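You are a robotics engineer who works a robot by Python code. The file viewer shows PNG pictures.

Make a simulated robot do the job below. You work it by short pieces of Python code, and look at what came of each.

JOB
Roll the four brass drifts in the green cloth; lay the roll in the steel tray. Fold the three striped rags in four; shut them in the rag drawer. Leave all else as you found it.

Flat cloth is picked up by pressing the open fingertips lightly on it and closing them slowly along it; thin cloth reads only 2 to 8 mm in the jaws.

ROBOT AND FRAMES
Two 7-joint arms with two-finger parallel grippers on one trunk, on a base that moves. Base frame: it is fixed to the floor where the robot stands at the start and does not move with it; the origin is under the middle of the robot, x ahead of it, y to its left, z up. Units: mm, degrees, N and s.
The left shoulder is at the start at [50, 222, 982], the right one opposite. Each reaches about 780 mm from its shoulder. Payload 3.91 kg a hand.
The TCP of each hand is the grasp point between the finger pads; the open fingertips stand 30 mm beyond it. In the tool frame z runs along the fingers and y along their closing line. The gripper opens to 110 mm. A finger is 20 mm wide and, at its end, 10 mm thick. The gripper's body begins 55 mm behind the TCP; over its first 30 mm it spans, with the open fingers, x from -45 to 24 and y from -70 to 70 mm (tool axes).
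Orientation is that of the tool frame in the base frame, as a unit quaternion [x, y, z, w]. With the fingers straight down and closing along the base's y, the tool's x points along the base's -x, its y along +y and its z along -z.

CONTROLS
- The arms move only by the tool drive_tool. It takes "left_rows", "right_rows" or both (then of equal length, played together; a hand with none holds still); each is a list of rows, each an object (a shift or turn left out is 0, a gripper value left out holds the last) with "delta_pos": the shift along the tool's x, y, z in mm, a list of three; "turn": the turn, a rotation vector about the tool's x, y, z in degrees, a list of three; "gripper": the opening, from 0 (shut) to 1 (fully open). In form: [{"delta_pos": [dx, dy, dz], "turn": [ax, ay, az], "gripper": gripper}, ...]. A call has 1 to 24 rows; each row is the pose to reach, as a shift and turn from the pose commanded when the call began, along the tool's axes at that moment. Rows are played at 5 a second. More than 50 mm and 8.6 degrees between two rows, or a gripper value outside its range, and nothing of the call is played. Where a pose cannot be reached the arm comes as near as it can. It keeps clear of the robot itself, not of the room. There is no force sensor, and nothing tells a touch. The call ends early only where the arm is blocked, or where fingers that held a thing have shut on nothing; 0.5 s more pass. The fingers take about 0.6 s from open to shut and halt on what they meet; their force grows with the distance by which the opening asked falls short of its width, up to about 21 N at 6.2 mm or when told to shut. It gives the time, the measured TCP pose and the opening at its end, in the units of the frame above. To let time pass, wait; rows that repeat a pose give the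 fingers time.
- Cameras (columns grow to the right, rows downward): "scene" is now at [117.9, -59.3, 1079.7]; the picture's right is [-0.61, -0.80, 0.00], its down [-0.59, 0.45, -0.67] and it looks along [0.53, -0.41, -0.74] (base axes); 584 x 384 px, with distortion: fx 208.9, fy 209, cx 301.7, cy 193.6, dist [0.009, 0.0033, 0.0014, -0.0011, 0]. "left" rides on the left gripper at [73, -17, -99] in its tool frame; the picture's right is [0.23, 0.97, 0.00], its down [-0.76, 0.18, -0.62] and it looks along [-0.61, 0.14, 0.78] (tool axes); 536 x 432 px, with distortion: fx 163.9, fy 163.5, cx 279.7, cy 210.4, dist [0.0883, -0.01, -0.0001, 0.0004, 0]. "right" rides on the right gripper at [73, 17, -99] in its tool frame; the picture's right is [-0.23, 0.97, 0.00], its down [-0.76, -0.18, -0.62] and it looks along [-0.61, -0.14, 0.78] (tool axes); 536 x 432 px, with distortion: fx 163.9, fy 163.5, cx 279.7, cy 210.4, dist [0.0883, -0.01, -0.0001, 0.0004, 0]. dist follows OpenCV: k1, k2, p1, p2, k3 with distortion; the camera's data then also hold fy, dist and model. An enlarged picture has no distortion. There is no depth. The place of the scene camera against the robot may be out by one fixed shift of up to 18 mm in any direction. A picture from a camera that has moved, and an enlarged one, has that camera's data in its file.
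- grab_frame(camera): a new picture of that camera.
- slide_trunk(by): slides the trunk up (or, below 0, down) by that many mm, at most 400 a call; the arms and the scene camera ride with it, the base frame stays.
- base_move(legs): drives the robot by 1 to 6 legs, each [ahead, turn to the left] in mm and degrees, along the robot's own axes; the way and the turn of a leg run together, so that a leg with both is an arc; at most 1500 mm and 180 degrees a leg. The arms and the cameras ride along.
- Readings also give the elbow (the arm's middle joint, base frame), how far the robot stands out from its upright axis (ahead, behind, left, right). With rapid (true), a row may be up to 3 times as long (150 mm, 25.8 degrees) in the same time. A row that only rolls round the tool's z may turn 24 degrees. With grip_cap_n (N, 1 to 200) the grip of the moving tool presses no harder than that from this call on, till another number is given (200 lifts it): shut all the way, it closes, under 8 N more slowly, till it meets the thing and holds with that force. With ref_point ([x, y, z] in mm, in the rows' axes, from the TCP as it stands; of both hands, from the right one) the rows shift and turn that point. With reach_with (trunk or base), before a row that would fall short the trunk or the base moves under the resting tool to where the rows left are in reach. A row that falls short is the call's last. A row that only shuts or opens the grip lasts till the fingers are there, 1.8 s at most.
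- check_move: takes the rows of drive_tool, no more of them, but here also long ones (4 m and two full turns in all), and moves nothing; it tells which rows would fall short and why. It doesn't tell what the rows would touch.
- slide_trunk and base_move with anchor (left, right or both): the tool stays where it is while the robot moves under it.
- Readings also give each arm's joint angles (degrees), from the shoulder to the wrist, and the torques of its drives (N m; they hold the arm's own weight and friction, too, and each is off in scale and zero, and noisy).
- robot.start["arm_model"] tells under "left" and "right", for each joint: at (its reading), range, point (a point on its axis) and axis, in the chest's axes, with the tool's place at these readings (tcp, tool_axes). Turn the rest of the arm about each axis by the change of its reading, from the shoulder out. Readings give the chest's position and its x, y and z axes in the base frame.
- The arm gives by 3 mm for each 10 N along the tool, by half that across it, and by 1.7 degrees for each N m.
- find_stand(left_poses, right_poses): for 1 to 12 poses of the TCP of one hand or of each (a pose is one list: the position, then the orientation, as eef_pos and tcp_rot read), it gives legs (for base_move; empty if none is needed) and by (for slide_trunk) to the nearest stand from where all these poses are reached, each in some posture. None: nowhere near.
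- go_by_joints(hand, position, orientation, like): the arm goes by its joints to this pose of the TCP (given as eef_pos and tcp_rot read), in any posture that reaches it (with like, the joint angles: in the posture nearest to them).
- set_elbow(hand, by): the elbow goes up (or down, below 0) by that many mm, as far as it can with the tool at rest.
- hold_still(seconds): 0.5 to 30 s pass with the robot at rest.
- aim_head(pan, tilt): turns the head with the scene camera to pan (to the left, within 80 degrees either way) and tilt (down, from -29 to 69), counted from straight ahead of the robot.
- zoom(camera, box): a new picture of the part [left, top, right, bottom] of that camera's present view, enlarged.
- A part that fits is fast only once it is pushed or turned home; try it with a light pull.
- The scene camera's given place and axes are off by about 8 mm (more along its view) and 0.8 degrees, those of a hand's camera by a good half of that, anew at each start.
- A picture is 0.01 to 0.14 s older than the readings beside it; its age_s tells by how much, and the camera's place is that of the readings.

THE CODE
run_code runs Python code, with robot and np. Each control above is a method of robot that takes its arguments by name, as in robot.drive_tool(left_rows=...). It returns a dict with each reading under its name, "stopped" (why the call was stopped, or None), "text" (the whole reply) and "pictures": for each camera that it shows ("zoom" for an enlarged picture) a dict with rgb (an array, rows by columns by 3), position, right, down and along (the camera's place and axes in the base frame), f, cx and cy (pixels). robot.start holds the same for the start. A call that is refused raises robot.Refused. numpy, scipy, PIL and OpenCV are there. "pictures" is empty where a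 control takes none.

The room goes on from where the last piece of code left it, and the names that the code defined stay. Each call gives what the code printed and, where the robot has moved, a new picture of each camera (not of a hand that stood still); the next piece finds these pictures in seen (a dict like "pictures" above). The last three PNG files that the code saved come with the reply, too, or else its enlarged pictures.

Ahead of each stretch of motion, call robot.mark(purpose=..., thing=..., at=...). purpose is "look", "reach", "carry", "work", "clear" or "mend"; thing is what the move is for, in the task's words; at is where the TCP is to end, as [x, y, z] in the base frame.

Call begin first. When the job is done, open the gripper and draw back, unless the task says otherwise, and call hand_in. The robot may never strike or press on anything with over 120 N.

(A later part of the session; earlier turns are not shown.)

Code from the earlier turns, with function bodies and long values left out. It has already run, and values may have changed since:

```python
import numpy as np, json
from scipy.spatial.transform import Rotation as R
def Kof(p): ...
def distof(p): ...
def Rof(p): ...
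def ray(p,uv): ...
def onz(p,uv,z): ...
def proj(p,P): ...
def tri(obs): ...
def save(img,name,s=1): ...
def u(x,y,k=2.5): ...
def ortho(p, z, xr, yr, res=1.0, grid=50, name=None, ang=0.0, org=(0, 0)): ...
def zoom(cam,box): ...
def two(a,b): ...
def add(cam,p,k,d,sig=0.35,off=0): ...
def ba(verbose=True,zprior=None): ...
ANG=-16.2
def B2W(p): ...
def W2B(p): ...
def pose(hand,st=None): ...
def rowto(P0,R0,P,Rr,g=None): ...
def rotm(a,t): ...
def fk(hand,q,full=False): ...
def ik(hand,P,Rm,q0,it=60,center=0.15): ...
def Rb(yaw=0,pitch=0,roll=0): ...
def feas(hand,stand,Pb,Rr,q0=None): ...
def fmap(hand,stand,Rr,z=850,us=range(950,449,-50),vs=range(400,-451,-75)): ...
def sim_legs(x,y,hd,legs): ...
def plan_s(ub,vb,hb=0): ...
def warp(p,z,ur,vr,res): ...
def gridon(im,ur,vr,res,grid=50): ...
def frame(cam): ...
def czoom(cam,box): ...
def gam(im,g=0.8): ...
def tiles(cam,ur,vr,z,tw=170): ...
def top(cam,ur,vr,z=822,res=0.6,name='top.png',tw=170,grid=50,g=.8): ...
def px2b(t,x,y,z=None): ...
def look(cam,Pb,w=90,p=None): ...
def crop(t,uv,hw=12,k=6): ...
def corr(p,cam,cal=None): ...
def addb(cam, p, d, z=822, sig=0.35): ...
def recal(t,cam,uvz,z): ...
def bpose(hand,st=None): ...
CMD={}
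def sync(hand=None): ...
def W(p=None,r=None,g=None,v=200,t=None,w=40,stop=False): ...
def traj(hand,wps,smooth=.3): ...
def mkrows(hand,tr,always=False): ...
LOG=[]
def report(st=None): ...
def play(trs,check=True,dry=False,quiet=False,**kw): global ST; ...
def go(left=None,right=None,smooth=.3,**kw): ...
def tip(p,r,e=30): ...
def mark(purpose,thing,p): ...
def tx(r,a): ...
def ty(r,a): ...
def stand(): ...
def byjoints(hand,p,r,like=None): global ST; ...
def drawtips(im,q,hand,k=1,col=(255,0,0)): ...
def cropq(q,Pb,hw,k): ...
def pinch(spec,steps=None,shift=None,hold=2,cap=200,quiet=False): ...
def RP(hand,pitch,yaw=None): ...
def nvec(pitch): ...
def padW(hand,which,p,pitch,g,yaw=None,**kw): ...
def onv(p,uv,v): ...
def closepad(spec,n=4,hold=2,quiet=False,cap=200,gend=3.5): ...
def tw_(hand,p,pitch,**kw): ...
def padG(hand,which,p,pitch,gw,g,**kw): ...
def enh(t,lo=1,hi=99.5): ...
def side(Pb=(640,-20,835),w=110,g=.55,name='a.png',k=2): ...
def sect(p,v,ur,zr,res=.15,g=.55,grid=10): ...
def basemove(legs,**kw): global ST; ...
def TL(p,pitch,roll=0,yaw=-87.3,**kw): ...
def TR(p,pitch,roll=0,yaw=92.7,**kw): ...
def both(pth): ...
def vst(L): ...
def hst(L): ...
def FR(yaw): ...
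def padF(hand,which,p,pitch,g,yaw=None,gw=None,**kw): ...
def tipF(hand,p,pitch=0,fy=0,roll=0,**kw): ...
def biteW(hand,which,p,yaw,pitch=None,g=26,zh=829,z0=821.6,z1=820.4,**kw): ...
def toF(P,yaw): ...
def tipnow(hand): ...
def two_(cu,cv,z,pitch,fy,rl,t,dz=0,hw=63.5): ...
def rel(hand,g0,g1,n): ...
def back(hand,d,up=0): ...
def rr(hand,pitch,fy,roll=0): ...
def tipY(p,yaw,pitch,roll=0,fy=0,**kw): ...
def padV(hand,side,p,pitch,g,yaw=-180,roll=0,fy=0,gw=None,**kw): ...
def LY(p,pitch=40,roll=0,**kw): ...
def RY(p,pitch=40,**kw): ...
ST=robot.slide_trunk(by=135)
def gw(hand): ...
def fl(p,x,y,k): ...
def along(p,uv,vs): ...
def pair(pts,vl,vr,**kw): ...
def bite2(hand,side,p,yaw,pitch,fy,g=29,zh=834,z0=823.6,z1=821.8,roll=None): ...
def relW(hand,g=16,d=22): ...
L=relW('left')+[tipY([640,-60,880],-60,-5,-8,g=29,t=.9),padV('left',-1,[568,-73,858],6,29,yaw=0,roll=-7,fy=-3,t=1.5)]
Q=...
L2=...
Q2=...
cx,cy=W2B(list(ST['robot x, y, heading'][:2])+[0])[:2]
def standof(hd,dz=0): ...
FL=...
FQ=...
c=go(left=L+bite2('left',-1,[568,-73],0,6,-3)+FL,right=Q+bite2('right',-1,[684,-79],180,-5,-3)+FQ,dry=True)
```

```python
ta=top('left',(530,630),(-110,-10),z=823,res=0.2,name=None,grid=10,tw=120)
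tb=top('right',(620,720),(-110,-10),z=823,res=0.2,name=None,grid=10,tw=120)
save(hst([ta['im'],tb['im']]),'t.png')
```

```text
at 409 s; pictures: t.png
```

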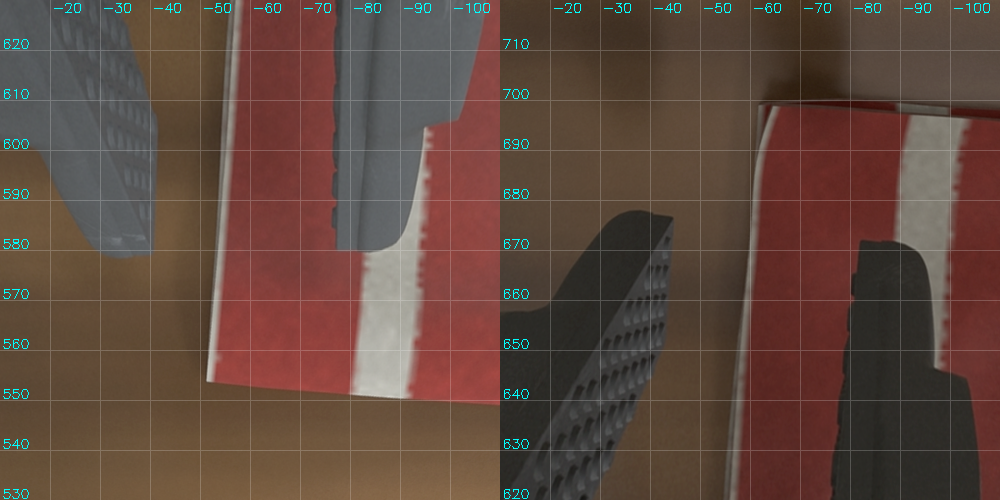

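```python
go(left=bite2('left',-1,[568,-73.5],0,6,-3.5),right=bite2('right',-1,[684,-81.5],180,-5,-3.5))
a=look('left',tipnow('left'),110);b=look('right',tipnow('right'),110)
save(hst([gam(a['rgb'],.7),gam(b['rgb'],.7)]),'a.png')
```

```text
l at [565.1 -67.3 854.8] err [-0.2 -1.1  3.1] 0.5deg grip 2.0 q [84, 6, -120, 107, 64, -58, 108]
r at [687.3 -74.4 855.4] err [0.3 0.2 3.8] 0.2deg grip 3.1 q [72, 13, -99, 78, 78, -82, -108]
chest [ 255.9  -33.3 1220.4] clock 412.1 stopped None
at 412 s; pictures: scene, right, left, a.png
```

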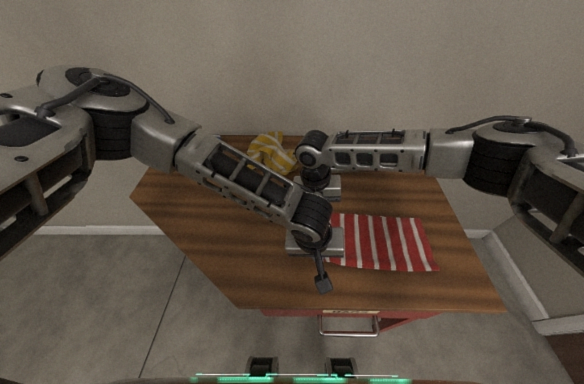

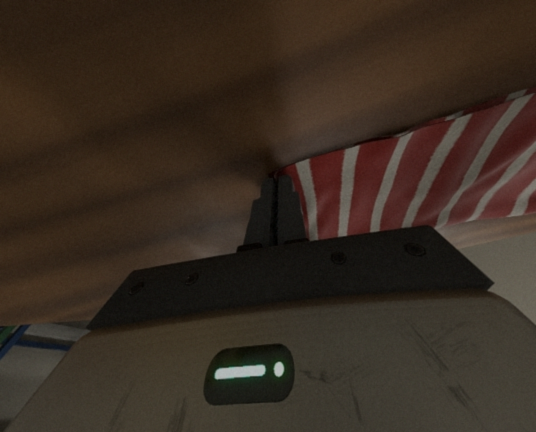

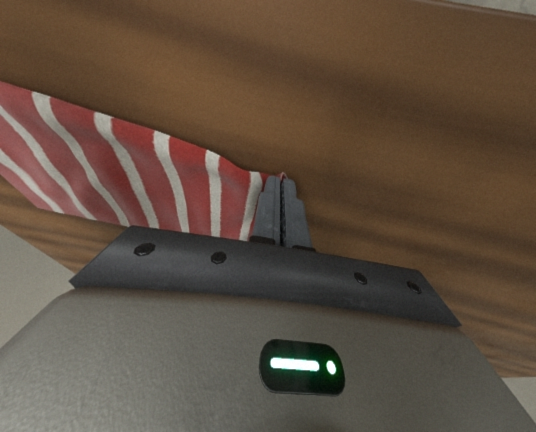

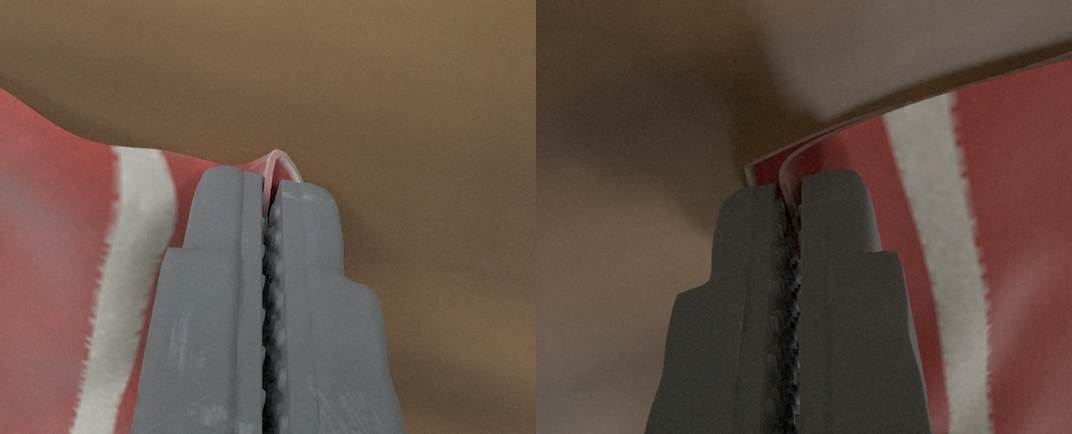

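```python
def bite2(hand,side,p,yaw,pitch,fy,g=30,zh=836,th=14.5,zb=820.0,zmin=823.8,hover=True):
    """scooping edge bite through two layers, closing along v; pad 'side' (inner) stays at p, the outer pad slides on the bench"""
    dz=7*abs(np.sin(np.radians(pitch)));k=dict(yaw=yaw,roll=th*side,fy=fy);s_=np.sin(np.radians(th))
    Z=lambda g_:max(zb+g_*s_,zmin)+dz
    o=[padV(hand,side,[p[0],p[1],zh+dz],pitch,g,v=80,**k)] if hover else []
    return o+[padV(hand,side,[p[0],p[1],Z(g)],pitch,g,t=.35,stop=True,**k),padV(hand,side,[p[0],p[1],Z(15)],pitch,15,t=.8,stop=True,**k),
            padV(hand,side,[p[0],p[1],Z(7)],pitch,0,gw=7,t=.6,stop=True,**k),W(t=.4,stop=True)]
mark('mend','far corners of the red rag',[687,-74,854])
wp=[padV('right',-1,[684,-80,829.5],-5,3,gw=3,yaw=180,roll=-7,fy=-3.5,t=.3,stop=True),padV('right',-1,[684,-81,833],-5,30,yaw=180,roll=-14.5,fy=-3.5,t=.8,stop=True)]
go(right=wp)
tb=top('right',(620,720),(-110,-10),z=823,res=0.2,name='t.png',grid=10,tw=120)
```

```text
l at [565.1 -67.3 854.8] err [-0.2 -1.1  3.1] 0.4deg grip 2.0 q [84, 6, -120, 108, 64, -58, 108]
r at [687.5 -59.4 858.4] err [-0.5 -0.2  0.2] 0.2deg grip 30.8 q [73, 6, -101, 71, 78, -88, -107]
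chest [ 256.3  -33.3 1220.4] clock 414.4 stopped None
at 414 s; pictures: scene, right, t.png
```

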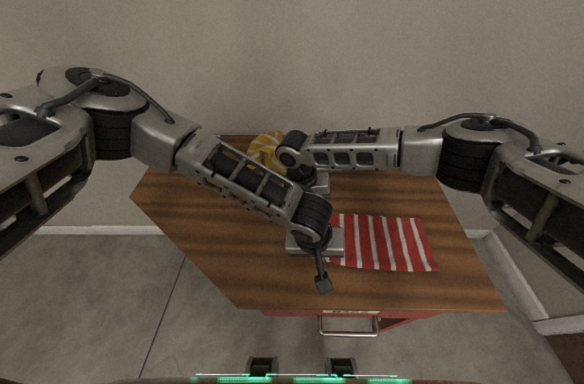

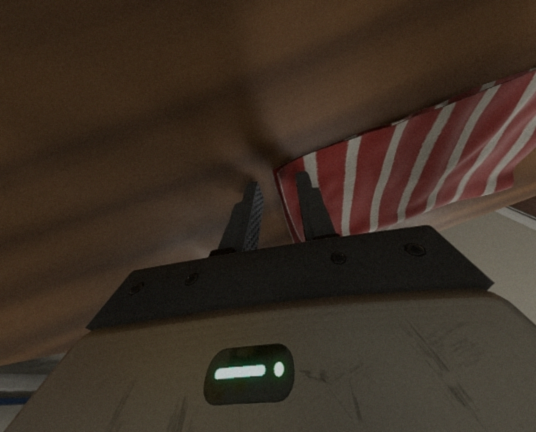

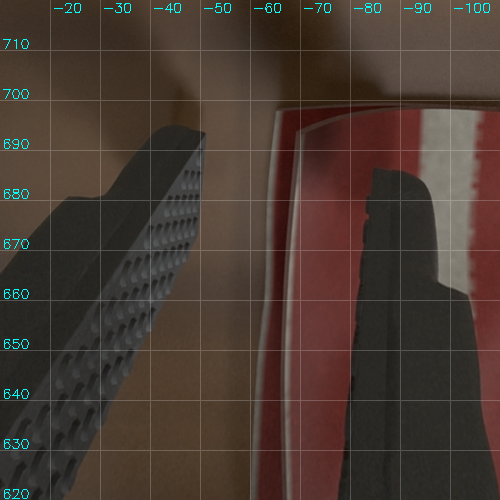

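```python
go(right=bite2('right',-1,[684,-87.5],180,-5,-3.5,hover=False))
b=look('right',tipnow('right'),110)
save(gam(b['rgb'],.6),'a.png')
print([(round(float(l_['right_gripper_width']),1)) for l_ in LOG[-2:]])
```

```text
l at [565.1 -67.3 854.8] err [-0.2 -1.1  3.1] 0.4deg grip 2.0 q [84, 6, -120, 108, 64, -58, 108]
r at [686.8 -76.6 852.8] err [-0.5  0.2  0.3] 0.0deg grip 2.0 q [73, 8, -102, 73, 77, -87, -107]
chest [ 256.2  -33.2 1220.4] clock 416.7 stopped None
[30.8, 2.0]
at 417 s; pictures: scene, right, a.png
```

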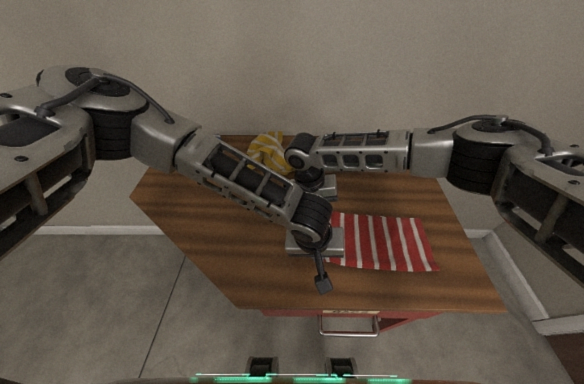

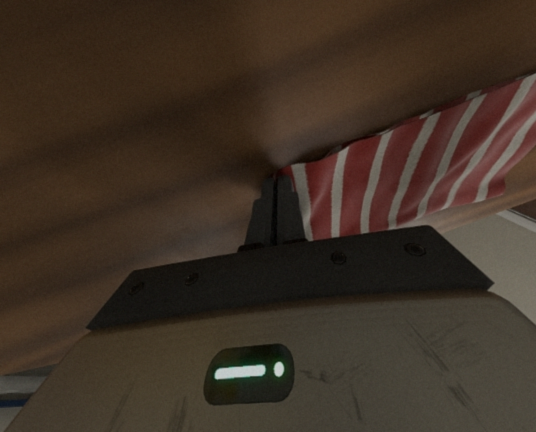

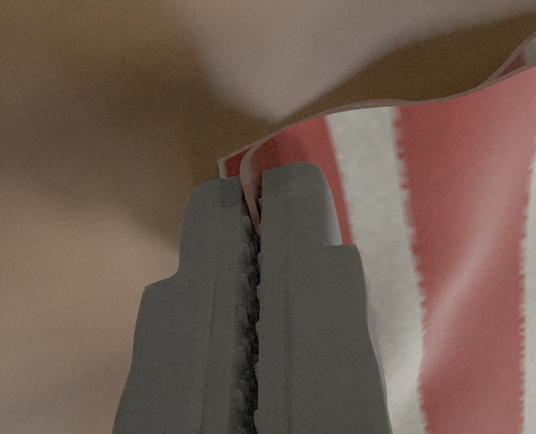

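```python
wp=[padV('right',-1,[684,-82,828],-5,0,gw=3,yaw=180,roll=-14.5,fy=-3.5,t=.35,stop=True),padV('right',-1,[684,-92,836],-5,36,yaw=180,roll=-13,fy=-3.5,t=.8,stop=True)]
go(right=wp)
tb=top('right',(620,720),(-130,-30),z=822,res=0.2,name=None,grid=10,tw=120)
b=look('right',[684,-85,825],120)
save(hst([tb['im'],gam(b['rgb'],.6)]),'a.png')
```

```text
l at [565.1 -67.3 854.8] err [-0.2 -1.1  3.1] 0.4deg grip 2.0 q [84, 6, -120, 108, 64, -58, 108]
r at [687.7 -67.8 861.4] err [-0.4  0.1  0.3] 0.2deg grip 36.3 q [74, 8, -102, 74, 79, -86, -106]
chest [ 256.3  -33.3 1219.7] clock 418.5 stopped None
at 418 s; pictures: scene, right, a.png
```

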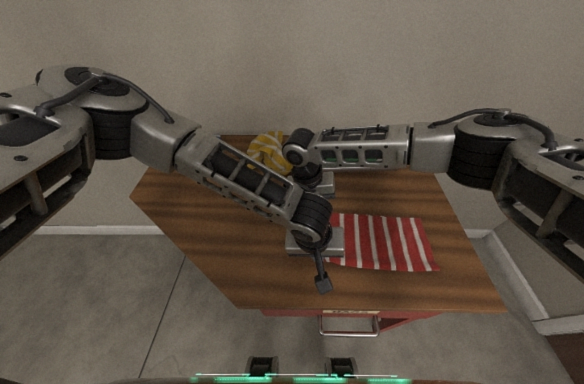

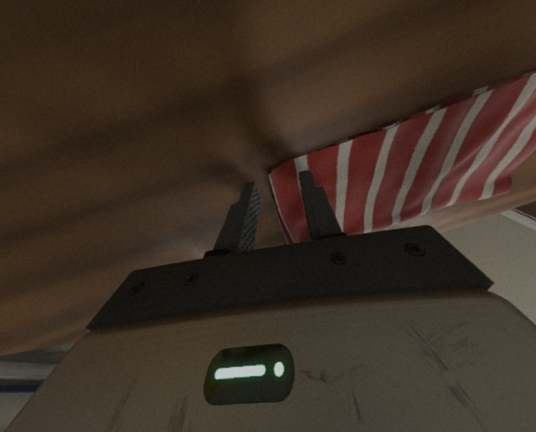

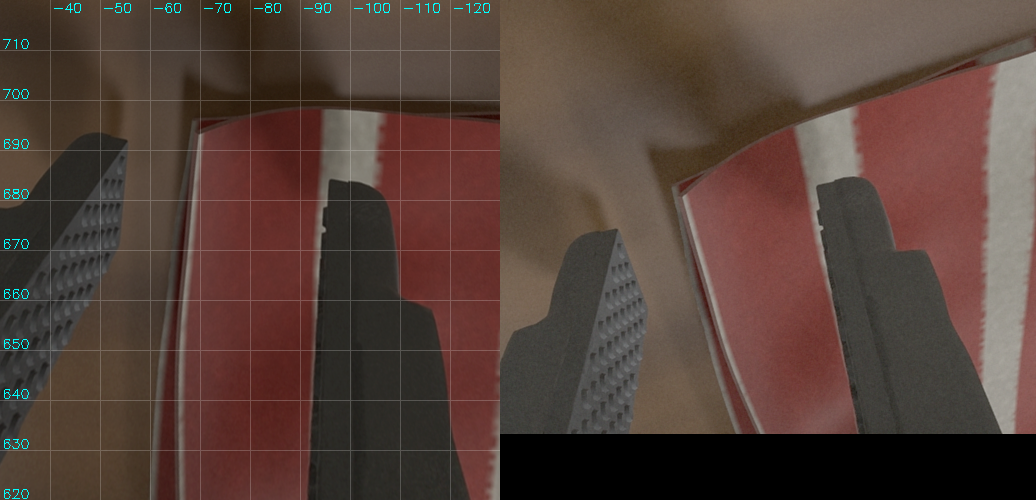

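```python
report()
def scoopW(hand,side,p,yaw,pitch,fy,g,th=13,zb=817.8,zmin=821.5,gw_=None,**kw):
    dz=7*abs(np.sin(np.radians(pitch)));gg=g if gw_ is None else gw_
    return padV(hand,side,[p[0],p[1],max(zb+gg*np.sin(np.radians(th)),zmin)+dz],pitch,g,yaw=yaw,roll=th*side,fy=fy,gw=gg,stop=True,**kw)
mark('mend','far corners of the red rag',[686,-82,853])
a_=('right',-1,[683,-93],180,-5,-4)
go(right=[scoopW(*a_,35,t=.5),scoopW(*a_,22,t=.8)])
b=look('right',[684,-80,825],100)
save(gam(b['rgb'],.6),'a.png')
```

```text
l at [565.1 -67.3 854.8] err [-0.2 -1.1  3.1] 0.4deg grip 2.0 q [84, 6, -120, 108, 64, -58, 108]
r at [687.7 -67.8 861.4] err [-0.4  0.1  0.3] 0.2deg grip 36.3 q [74, 8, -102, 74, 79, -86, -106]
chest [ 256.3  -33.3 1219.7] clock 418.5 stopped None
l at [565.1 -67.1 854.8] err [-0.2 -0.9  3.1] 0.5deg grip 2.0 q [84, 6, -120, 108, 64, -58, 108]
r at [686.7 -70.8 854.4] err [-0.1  5.   4.4] 1.2deg grip 23.0 q [73, 9, -102, 75, 79, -85, -107]
chest [ 256.   -32.7 1219.7] clock 420.2 stopped None
at 420 s; pictures: scene, right, a.png
```

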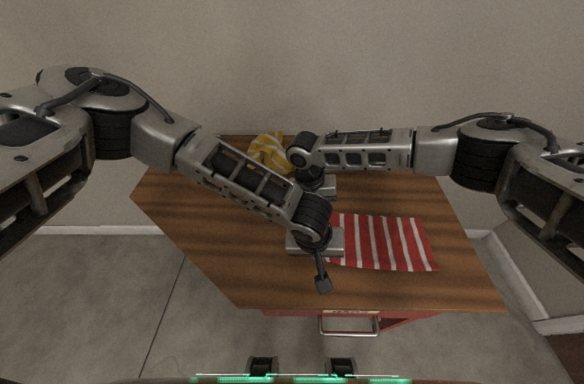

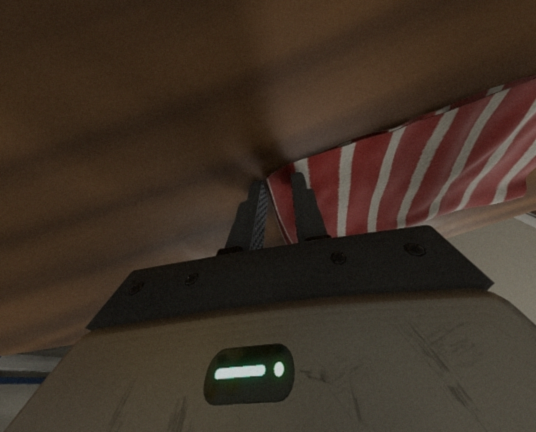

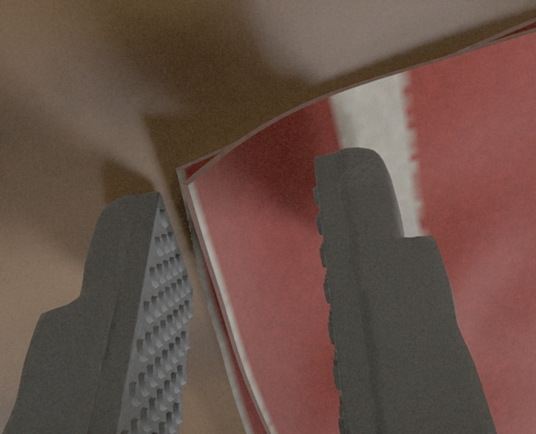

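```python
def meas(hand):
    P=W2B(ST[hand+'_eef_pos']);r=R.from_euler('z',-ANG,degrees=True)*R.from_quat(ST[hand+'_tcp_rot']);return np.array(P),r
def corners(hand):
    P,r=meas(hand);g=gw(hand);o={}
    for s_ in (1,-1):
        for nm,yy in (('edge',g/2),('heel',g/2+10)):
            c_=[P+r.apply([x_,s_*yy,30]) for x_ in (-10,10)]
            o[(s_,nm)]=(np.mean(c_,0)[:2].round(1).tolist(),round(min(c_[0][2],c_[1][2]),1))
    return o
for h_ in ('right','left'):
    for k_,v_ in corners(h_).items(): print(h_,k_,v_)
```

```text
right (1, 'edge') ([683.1, -88.0], np.float64(826.7))
right (1, 'heel') ([682.5, -97.8], np.float64(828.7))
right (-1, 'edge') ([684.5, -65.5], np.float64(822.0))
right (-1, 'heel') ([685.2, -55.8], np.float64(819.9))
left (1, 'edge') ([568.2, -70.2], np.float64(824.0))
left (1, 'heel') ([568.8, -60.3], np.float64(822.7))
left (-1, 'edge') ([568.0, -72.2], np.float64(824.3))
left (-1, 'heel') ([567.4, -82.1], np.float64(825.6))
at 420 s; pictures: none, as the robot has not moved
```

```python
def deepW(hand,side,p,yaw,pitch,fy,g,th=7,zb=819.6,zmin=823.0,gw_=None,up=0,**kw):
    dz=10*abs(np.sin(np.radians(pitch)));gg=g if gw_ is None else gw_
    kw.setdefault('stop',True)
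    return padV(hand,side,[p[0],p[1],max(zb+(gg+10)*np.sin(np.radians(th)),zmin)+dz+up],pitch,g,yaw=yaw,roll=th*side,fy=fy,gw=gg,**kw)
a_=('right',-1,[683,-100],180,-3,-4)
go(right=[padV('right',-1,[683,-90,833],-5,23,yaw=180,roll=-12,fy=-4,t=.35,stop=True),deepW(*a_,41,up=7,t=.6),deepW(*a_,41,t=.35),deepW(*a_,24,t=.9)])
for k_,v_ in corners('right').items(): print(k_,v_)
b=look('right',[684,-85,825],100)
save(gam(b['rgb'],.6),'a.png')
```

```text
l at [565.1 -67.3 854.8] err [-0.2 -1.1  3.1] 0.4deg grip 2.0 q [84, 6, -120, 108, 64, -58, 108]
r at [684.6 -84.3 853. ] err [-1.   0.2  0.5] 0.4deg grip 23.8 q [73, 15, -101, 82, 76, -81, -106]
chest [ 256.3  -33.3 1219.7] clock 422.9 stopped None
(1, 'edge') ([682.2, -99.7], np.float64(824.2))
(1, 'heel') ([681.5, -109.6], np.float64(825.5))
(-1, 'edge') ([683.7, -76.1], np.float64(821.3))
(-1, 'heel') ([684.4, -66.2], np.float64(820.1))
at 423 s; pictures: scene, right, a.png
```

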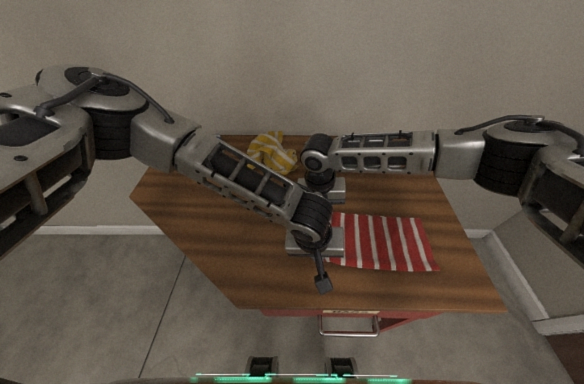

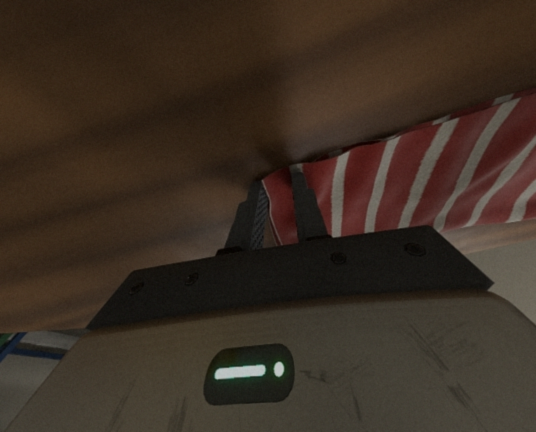

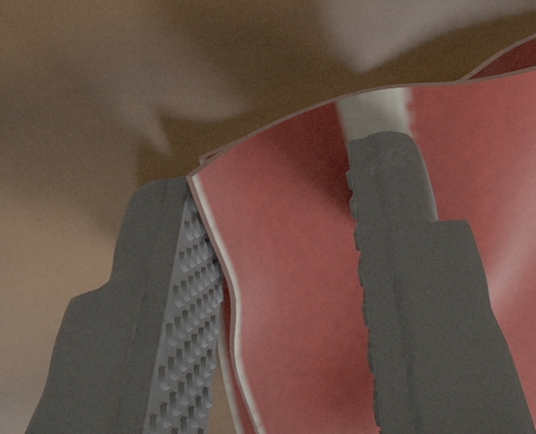

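```python
go(right=[deepW(*a_,24,th=4,zb=819.3,zmin=821,t=.4),deepW(*a_,12,th=4,zb=819.3,zmin=821.5,t=.7),deepW(*a_,0,gw_=7,th=4,zb=819.3,zmin=821.8,t=.5),W(t=.4,stop=True)])
for k_,v_ in corners('right').items(): print(k_,v_)
b=look('right',[684,-95,825],100)
save(gam(b['rgb'],.6),'a.png')
```

```text
l at [565.1 -67.3 854.8] err [-0.2 -1.1  3.1] 0.5deg grip 2.0 q [84, 6, -120, 108, 64, -58, 108]
r at [684.6 -93.6 852.7] err [-0.4  0.9  0.7] 0.2deg grip 2.0 q [72, 19, -100, 84, 76, -78, -107]
chest [ 256.1  -33.2 1219.7] clock 426.0 stopped None
(1, 'edge') ([682.8, -96.7], np.float64(822.4))
(1, 'heel') ([682.2, -106.6], np.float64(823.1))
(-1, 'edge') ([683.0, -94.7], np.float64(822.2))
(-1, 'heel') ([683.6, -84.7], np.float64(821.5))
at 426 s; pictures: scene, right, a.png
```

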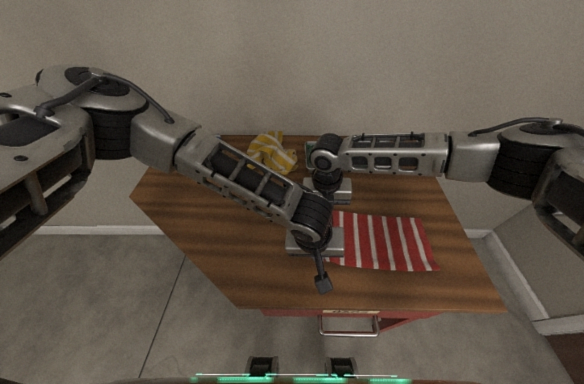

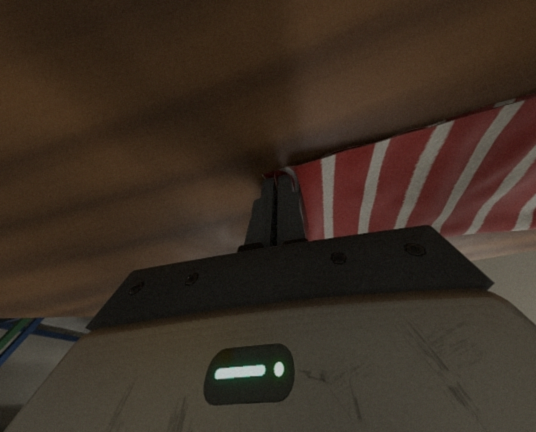

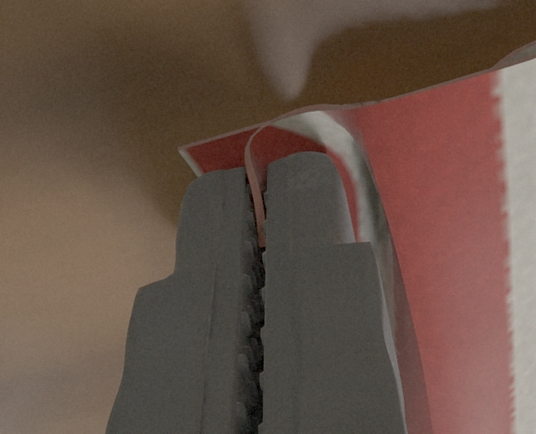

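```python
b=look('right',[690,-125,825],170);c=look('scene',[630,-200,825],150)
save(gam(b['rgb'],.6),'a.png');save(gam(c['rgb'],.7),'b.png')
tb=top('right',(640,730),(-260,-50),z=823,res=0.22,name='t.png',grid=10,tw=120)
```

```text
at 426 s; pictures: a.png, b.png, t.png
```

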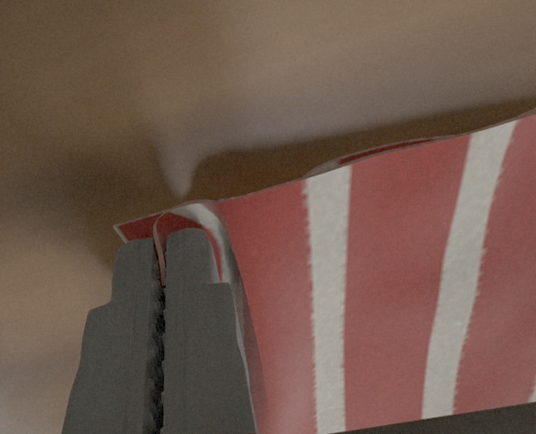

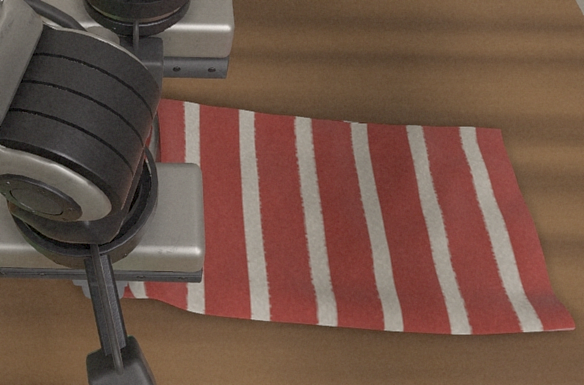

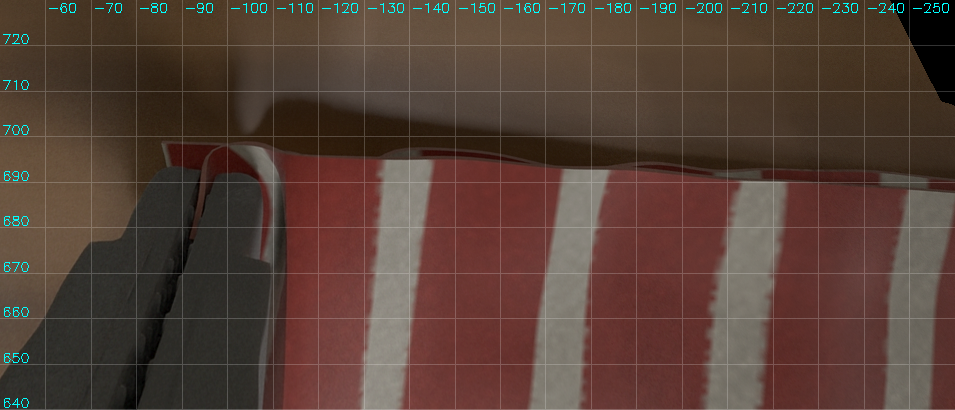

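```python
wp=[padV('right',-1,[684,-76,821.8],-3,0,gw=7,yaw=180,roll=-4,fy=-4,t=.8,stop=True),
    padV('right',-1,[684,-78,829],-3,20,yaw=180,roll=-4,fy=-4,t=.6,stop=True),
    deepW('right',-1,[683,-103],180,-3,-4,49,th=5.5,up=12,t=.7)]
go(right=wp)
tb=top('right',(620,720),(-160,-30),z=822,res=0.22,name=None,grid=10,tw=120)
b=look('right',[684,-90,825],130)
save(hst([tb['im'],gam(b['rgb'],.6)]),'a.png')
```

```text
l at [565.1 -67.3 854.8] err [-0.2 -1.1  3.1] 0.4deg grip 2.0 q [84, 6, -120, 108, 64, -58, 108]
r at [686.2 -76.  865.6] err [-0.2 -0.   0.3] 0.4deg grip 48.8 q [74, 15, -100, 82, 78, -80, -106]
chest [ 256.3  -33.2 1220. ] clock 429.1 stopped None
at 429 s; pictures: scene, right, a.png
```

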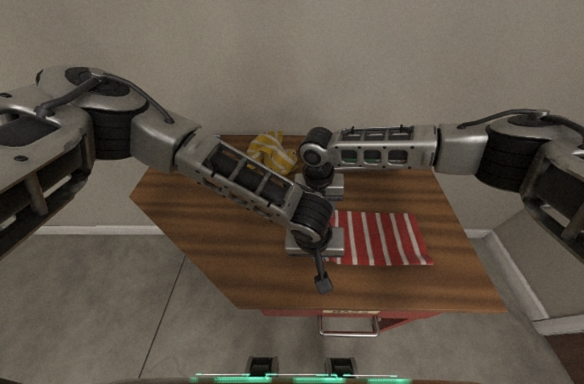

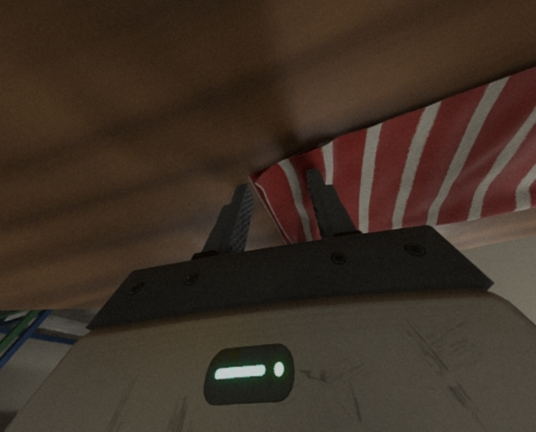

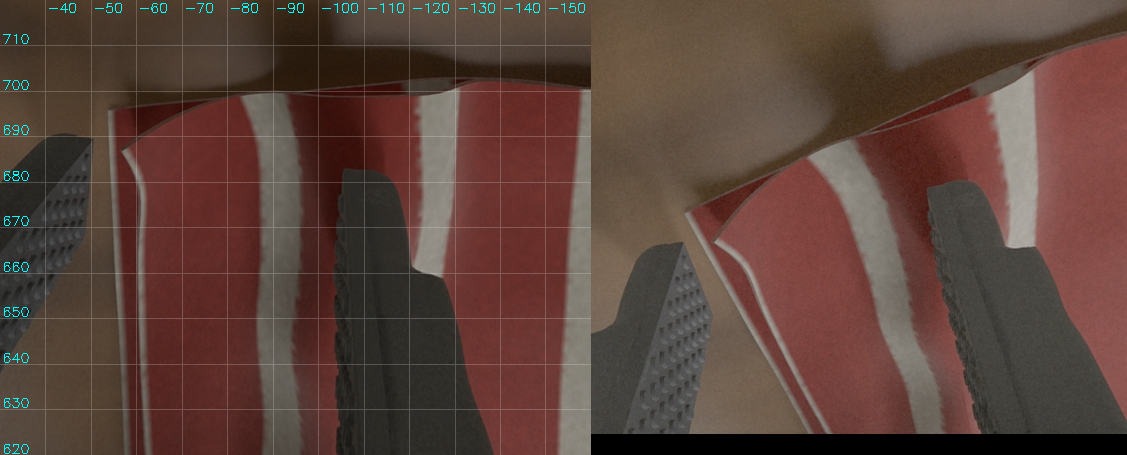

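```python
def pinW(hand,side,p,yaw,pitch,fy,g,z,th=2.5,gw_=None,**kw):
    kw.setdefault('stop',True)
    return padV(hand,side,[p[0],p[1],z+10*abs(np.sin(np.radians(pitch)))],pitch,g,yaw=yaw,roll=th*side,fy=fy,gw=g if gw_ is None else gw_,**kw)
a_=('right',-1,[683,-98],180,-2,2)
go(right=[pinW(*a_,39,832,t=.4,stop=False),pinW(*a_,39,821.5,t=.5)])
for k_,v_ in corners('right').items(): print(k_,v_)
b0=look('right',[684,-80,825],110)
go(right=[pinW(*a_,22,821,t=1.0)])
for k_,v_ in corners('right').items(): print(k_,v_)
b=look('right',[684,-85,825],110)
save(hst([gam(b0['rgb'],.6),gam(b['rgb'],.6)]),'a.png')
```

```text
l at [565.1 -67.3 854.8] err [-0.2 -1.1  3.1] 0.5deg grip 2.0 q [84, 6, -120, 108, 64, -58, 108]
r at [682.6 -77.2 852.5] err [-0.7 -0.   1.5] 0.1deg grip 39.8 q [73, 17, -100, 85, 75, -76, -111]
chest [ 256.1  -33.4 1220.1] clock 430.5 stopped None
(1, 'edge') ([682.4, -98.4], np.float64(823.1))
(1, 'heel') ([682.7, -108.4], np.float64(823.5))
(-1, 'edge') ([681.0, -58.6], np.float64(821.4))
(-1, 'heel') ([680.7, -48.7], np.float64(820.9))
l at [565.1 -67.3 854.8] err [-0.2 -1.1  3.1] 0.5deg grip 2.0 q [84, 6, -120, 108, 64, -58, 108]
r at [683.  -84.1 852.2] err [-0.6  1.6  1.4] 0.3deg grip 21.1 q [72, 18, -100, 86, 75, -76, -111]
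chest [ 256.1  -33.2 1220. ] clock 431.8 stopped None
(1, 'edge') ([682.5, -95.9], np.float64(822.3))
(1, 'heel') ([682.8, -105.9], np.float64(822.8))
(-1, 'edge') ([681.7, -74.8], np.float64(821.5))
(-1, 'heel') ([681.3, -64.8], np.float64(821.1))
at 432 s; pictures: scene, right, a.png
```

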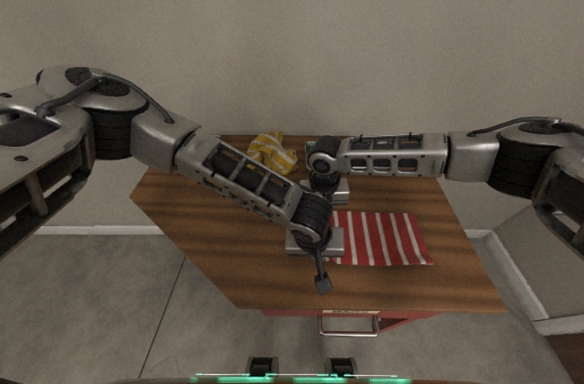

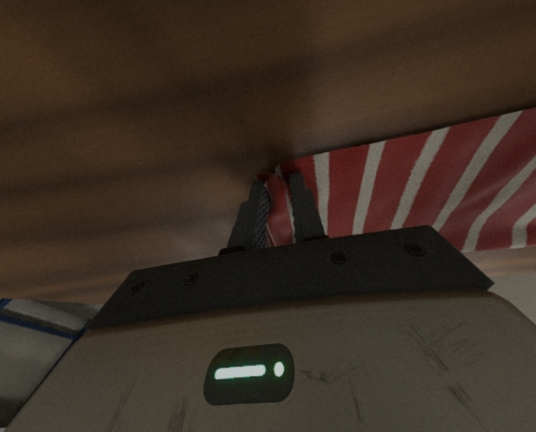

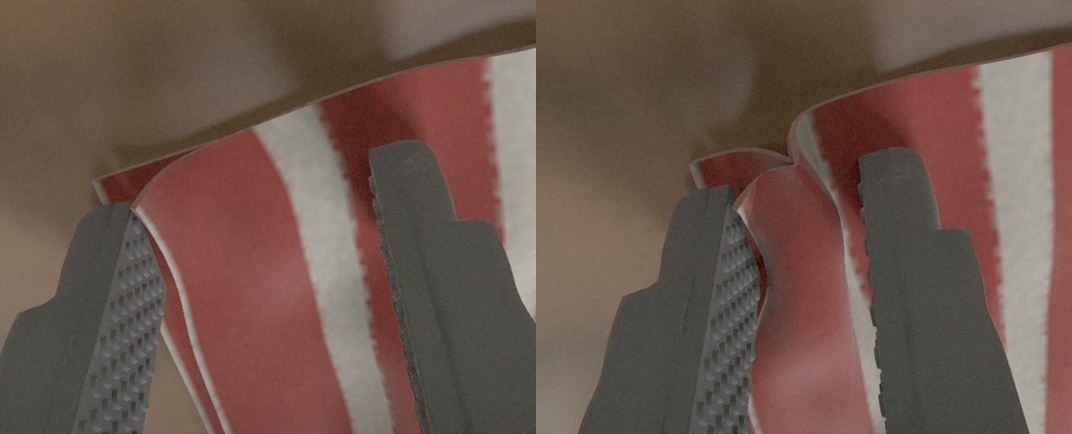

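```python
go(right=[pinW(*a_,0,821,gw_=8,t=1.0),W(t=.4,stop=True)])
for k_,v_ in corners('right').items(): print(k_,v_)
b=look('right',[684,-92,825],110)
c=look('scene',[630,-200,825],150)
save(hst([gam(b['rgb'],.6),gam(c['rgb'],.7)]),'a.png')
t=top('scene',(460,760),(-400,0),z=823,res=0.45,name='t.png')
```

```text
l at [565.1 -67.3 854.8] err [-0.2 -1.1  3.1] 0.5deg grip 2.0 q [84, 6, -120, 108, 64, -58, 108]
r at [683.5 -92.7 852.4] err [-0.4 -0.   1.3] 0.2deg grip 9.0 q [73, 20, -100, 86, 75, -76, -112]
chest [ 256.1  -33.2 1220. ] clock 433.3 stopped None
(1, 'edge') ([682.7, -98.5], np.float64(822.3))
(1, 'heel') ([683.1, -108.5], np.float64(822.7))
(-1, 'edge') ([682.3, -89.5], np.float64(821.9))
(-1, 'heel') ([681.9, -79.5], np.float64(821.5))
at 433 s; pictures: scene, right, a.png, t.png
```

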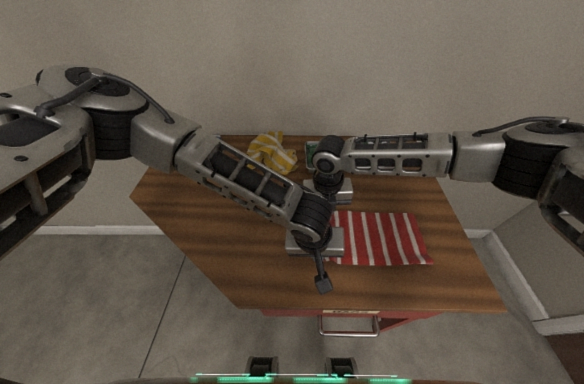

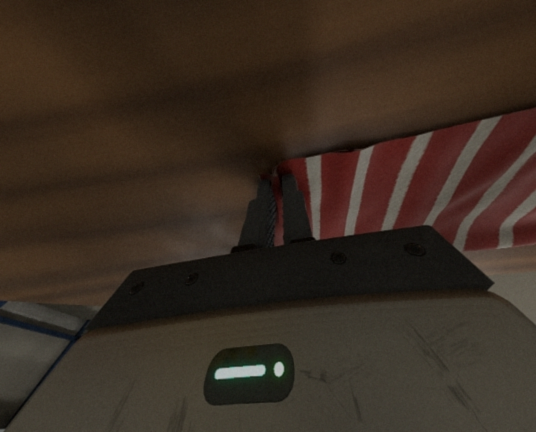

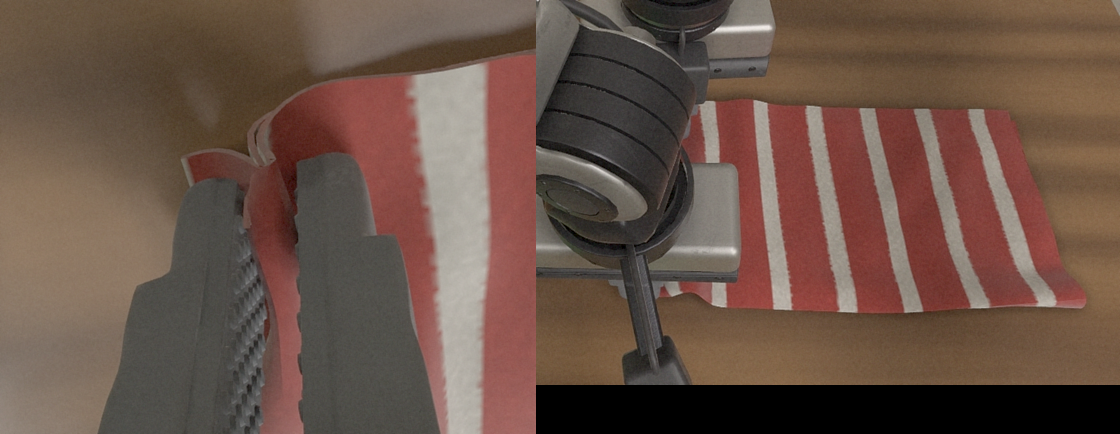

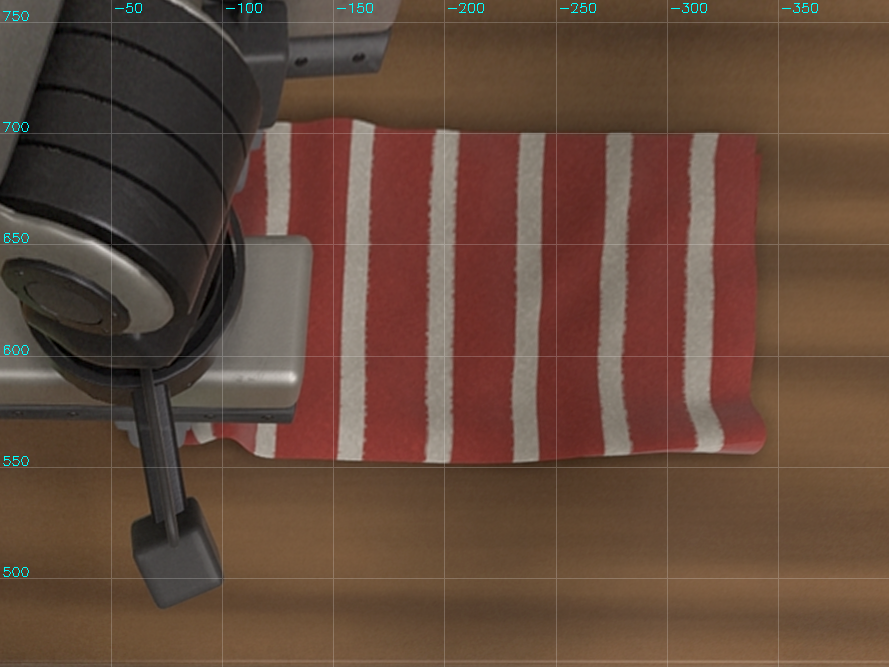

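```python
FL=[tipY([568,-90,883],0,6,-9,-2,t=.6),tipY([569,-155,928],0,6,-15,-1,t=.6),tipY([570,-230,930],0,4,-22,0,t=.6),tipY([570,-290,892],0,2,-27,0,t=.6),tipY([570,-316,846],0,0,-28,0,t=.6)]
FQ=[tipY([684,-108,875],180,-3,-2,2,t=.6),tipY([685,-160,912],180,-4,-2,1,t=.6),tipY([686,-222,914],180,-5,0,0,t=.6),tipY([686,-275,885],180,-6,0,0,t=.6),tipY([686,-299,846],180,-6,0,0,t=.6)]
c=go(left=FL,right=FQ,dry=True)
mark('work','red rag',[630,-305,875])
go(left=FL,right=FQ)
a=look('left',tipnow('left'),150);b=look('right',tipnow('right'),150)
save(hst([gam(a['rgb'],.7),gam(b['rgb'],.6)]),'a.png')
t=top('scene',(460,760),(-400,-100),z=828,res=0.45,name='t.png')
```

```text
17 rows: every row is in reach
l at [ 570.9 -302.   872.3] err [ 0.9 -0.1 -0.2] 0.5deg grip 2.0 q [72, -22, -108, 66, 76, -45, 93]
r at [ 689.  -299.   875.7] err [-0.2  0.  -0.1] 0.2deg grip 8.6 q [74, 52, -97, 93, 83, -76, -137]
chest [ 256.8  -33.3 1218.7] clock 437.2 stopped None
at 437 s; pictures: scene, right, left, a.png, t.png
```

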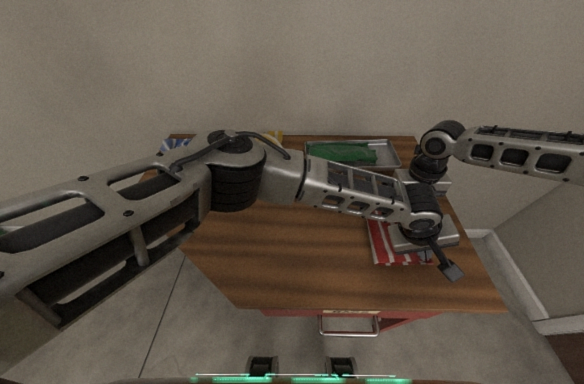

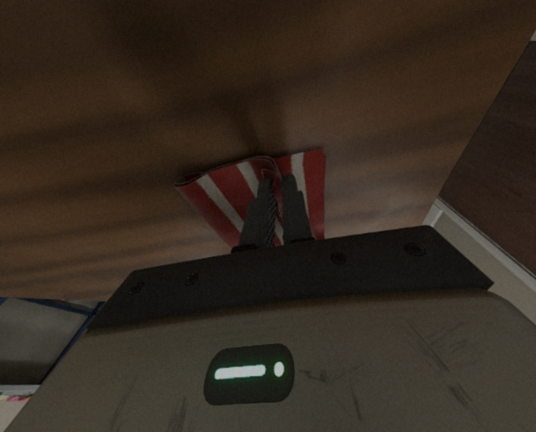

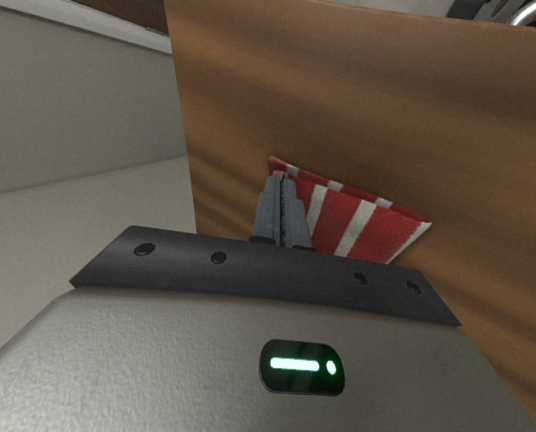

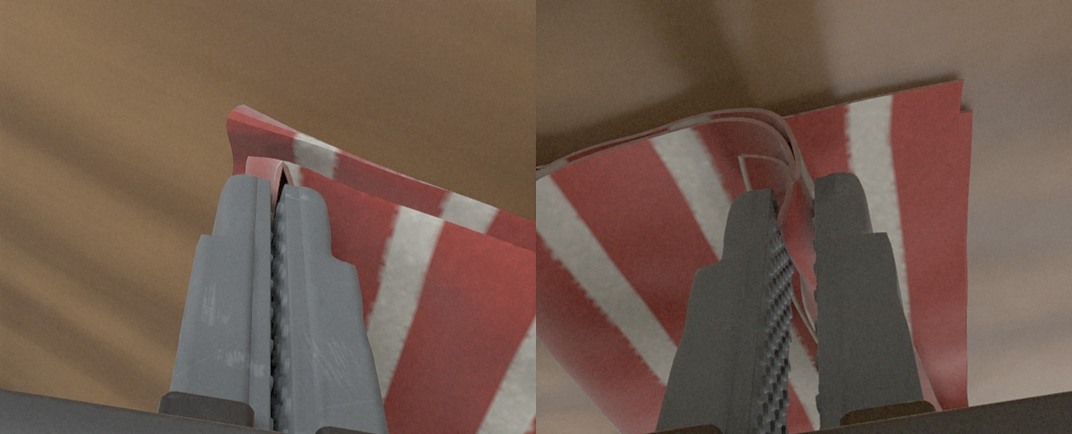

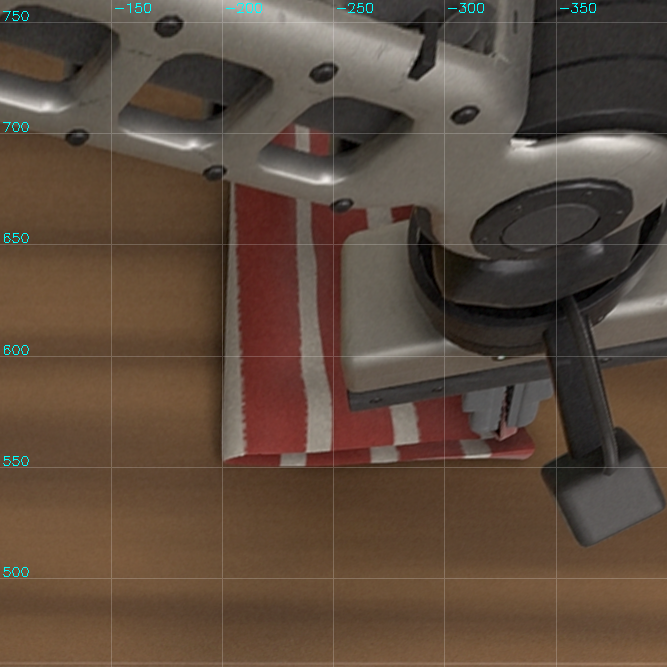

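```python
L=[tipY([566,-316,837],0,0,-29,0,t=.5,stop=True),tipY([566,-316,841],0,0,-31,0,g=16,t=.6,stop=True)]
Q=[tipY([684,-301,835],180,-6,0,0,t=.5,stop=True),padV('right',1,[684,-297,835],-6,42,yaw=180,roll=-6,t=.6,stop=True)]
go(left=L,right=Q)
a=look('left',tipnow('left'),150);b=look('right',tipnow('right'),150)
save(hst([gam(a['rgb'],.7),gam(b['rgb'],.6)]),'a.png')
```

```text
l at [ 566.4 -299.9  866.9] err [0.4 0.6 0.2] 0.3deg grip 15.6 q [70, -20, -109, 68, 74, -42, 95]
r at [ 687.5 -314.7  867.2] err [0.4 0.1 0.3] 0.1deg grip 42.1 q [75, 50, -101, 93, 79, -77, -134]
chest [ 256.8  -33.2 1220.1] clock 438.9 stopped None
at 439 s; pictures: scene, right, left, a.png
```

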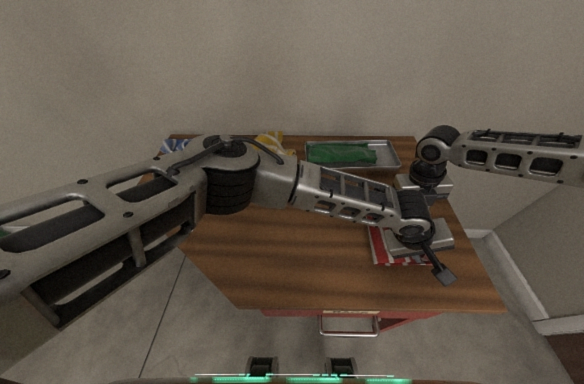

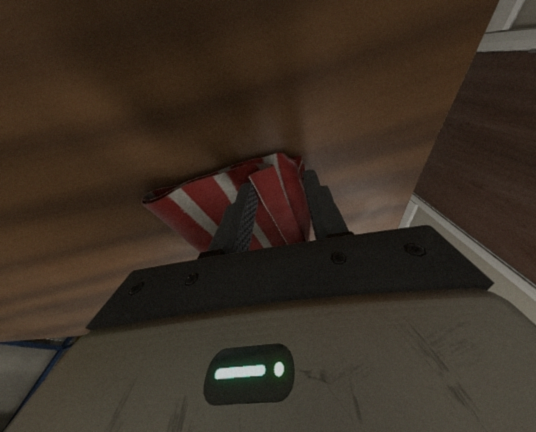

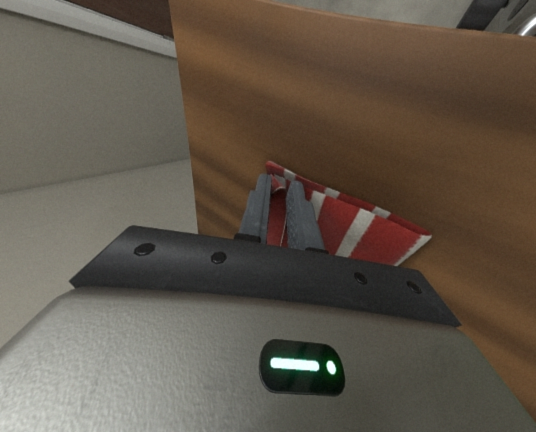

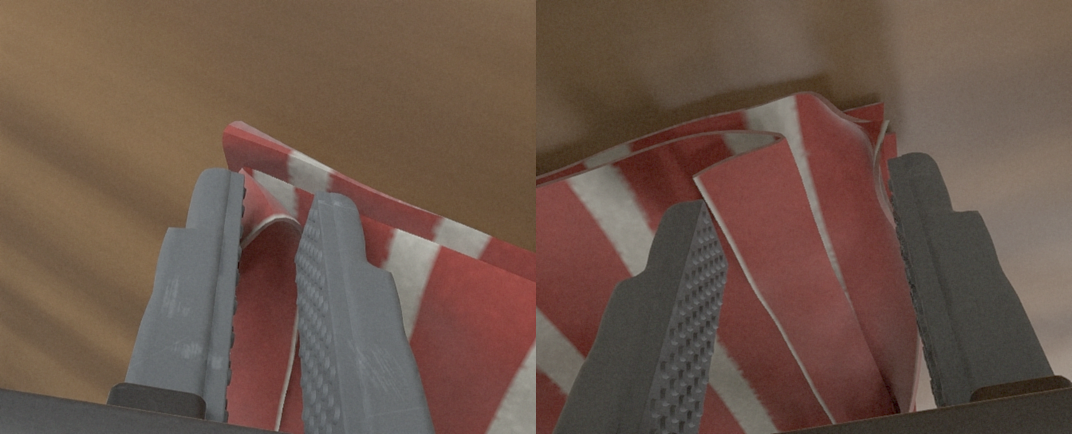

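```python
L=[padV('left',1,[568,-334,838],0,24,yaw=0,roll=-39,t=.9),padV('left',1,[568,-332,875],0,24,yaw=0,roll=-39,t=.6)]
Q=[padV('right',1,[682,-342,833],-6,42,yaw=180,roll=-6,t=.9),padV('right',1,[686,-355,875],-6,42,yaw=180,roll=-4,t=.6)]
c=go(left=L,right=Q,dry=True)
mark('work','hem of the red rag',[682,-360,880])
go(left=L,right=Q)
a=look('left',[600,-300,830],170);b=look('right',[660,-300,830],170)
save(hst([gam(a['rgb'],.7),gam(b['rgb'],.6)]),'a.png')
```

```text
9 rows: every row is in reach
l at [ 568.4 -322.5  905.4] err [ 0.4 -0.1 -0.5] 0.3deg grip 24.6 q [71, -19, -105, 71, 72, -37, 96]
r at [ 689.2 -373.6  906. ] err [ 0.   0.3 -0.2] 0.5deg grip 42.1 q [78, 60, -98, 93, 83, -80, -144]
chest [ 256.8  -33.3 1219.8] clock 441.2 stopped None
at 441 s; pictures: scene, right, left, a.png
```

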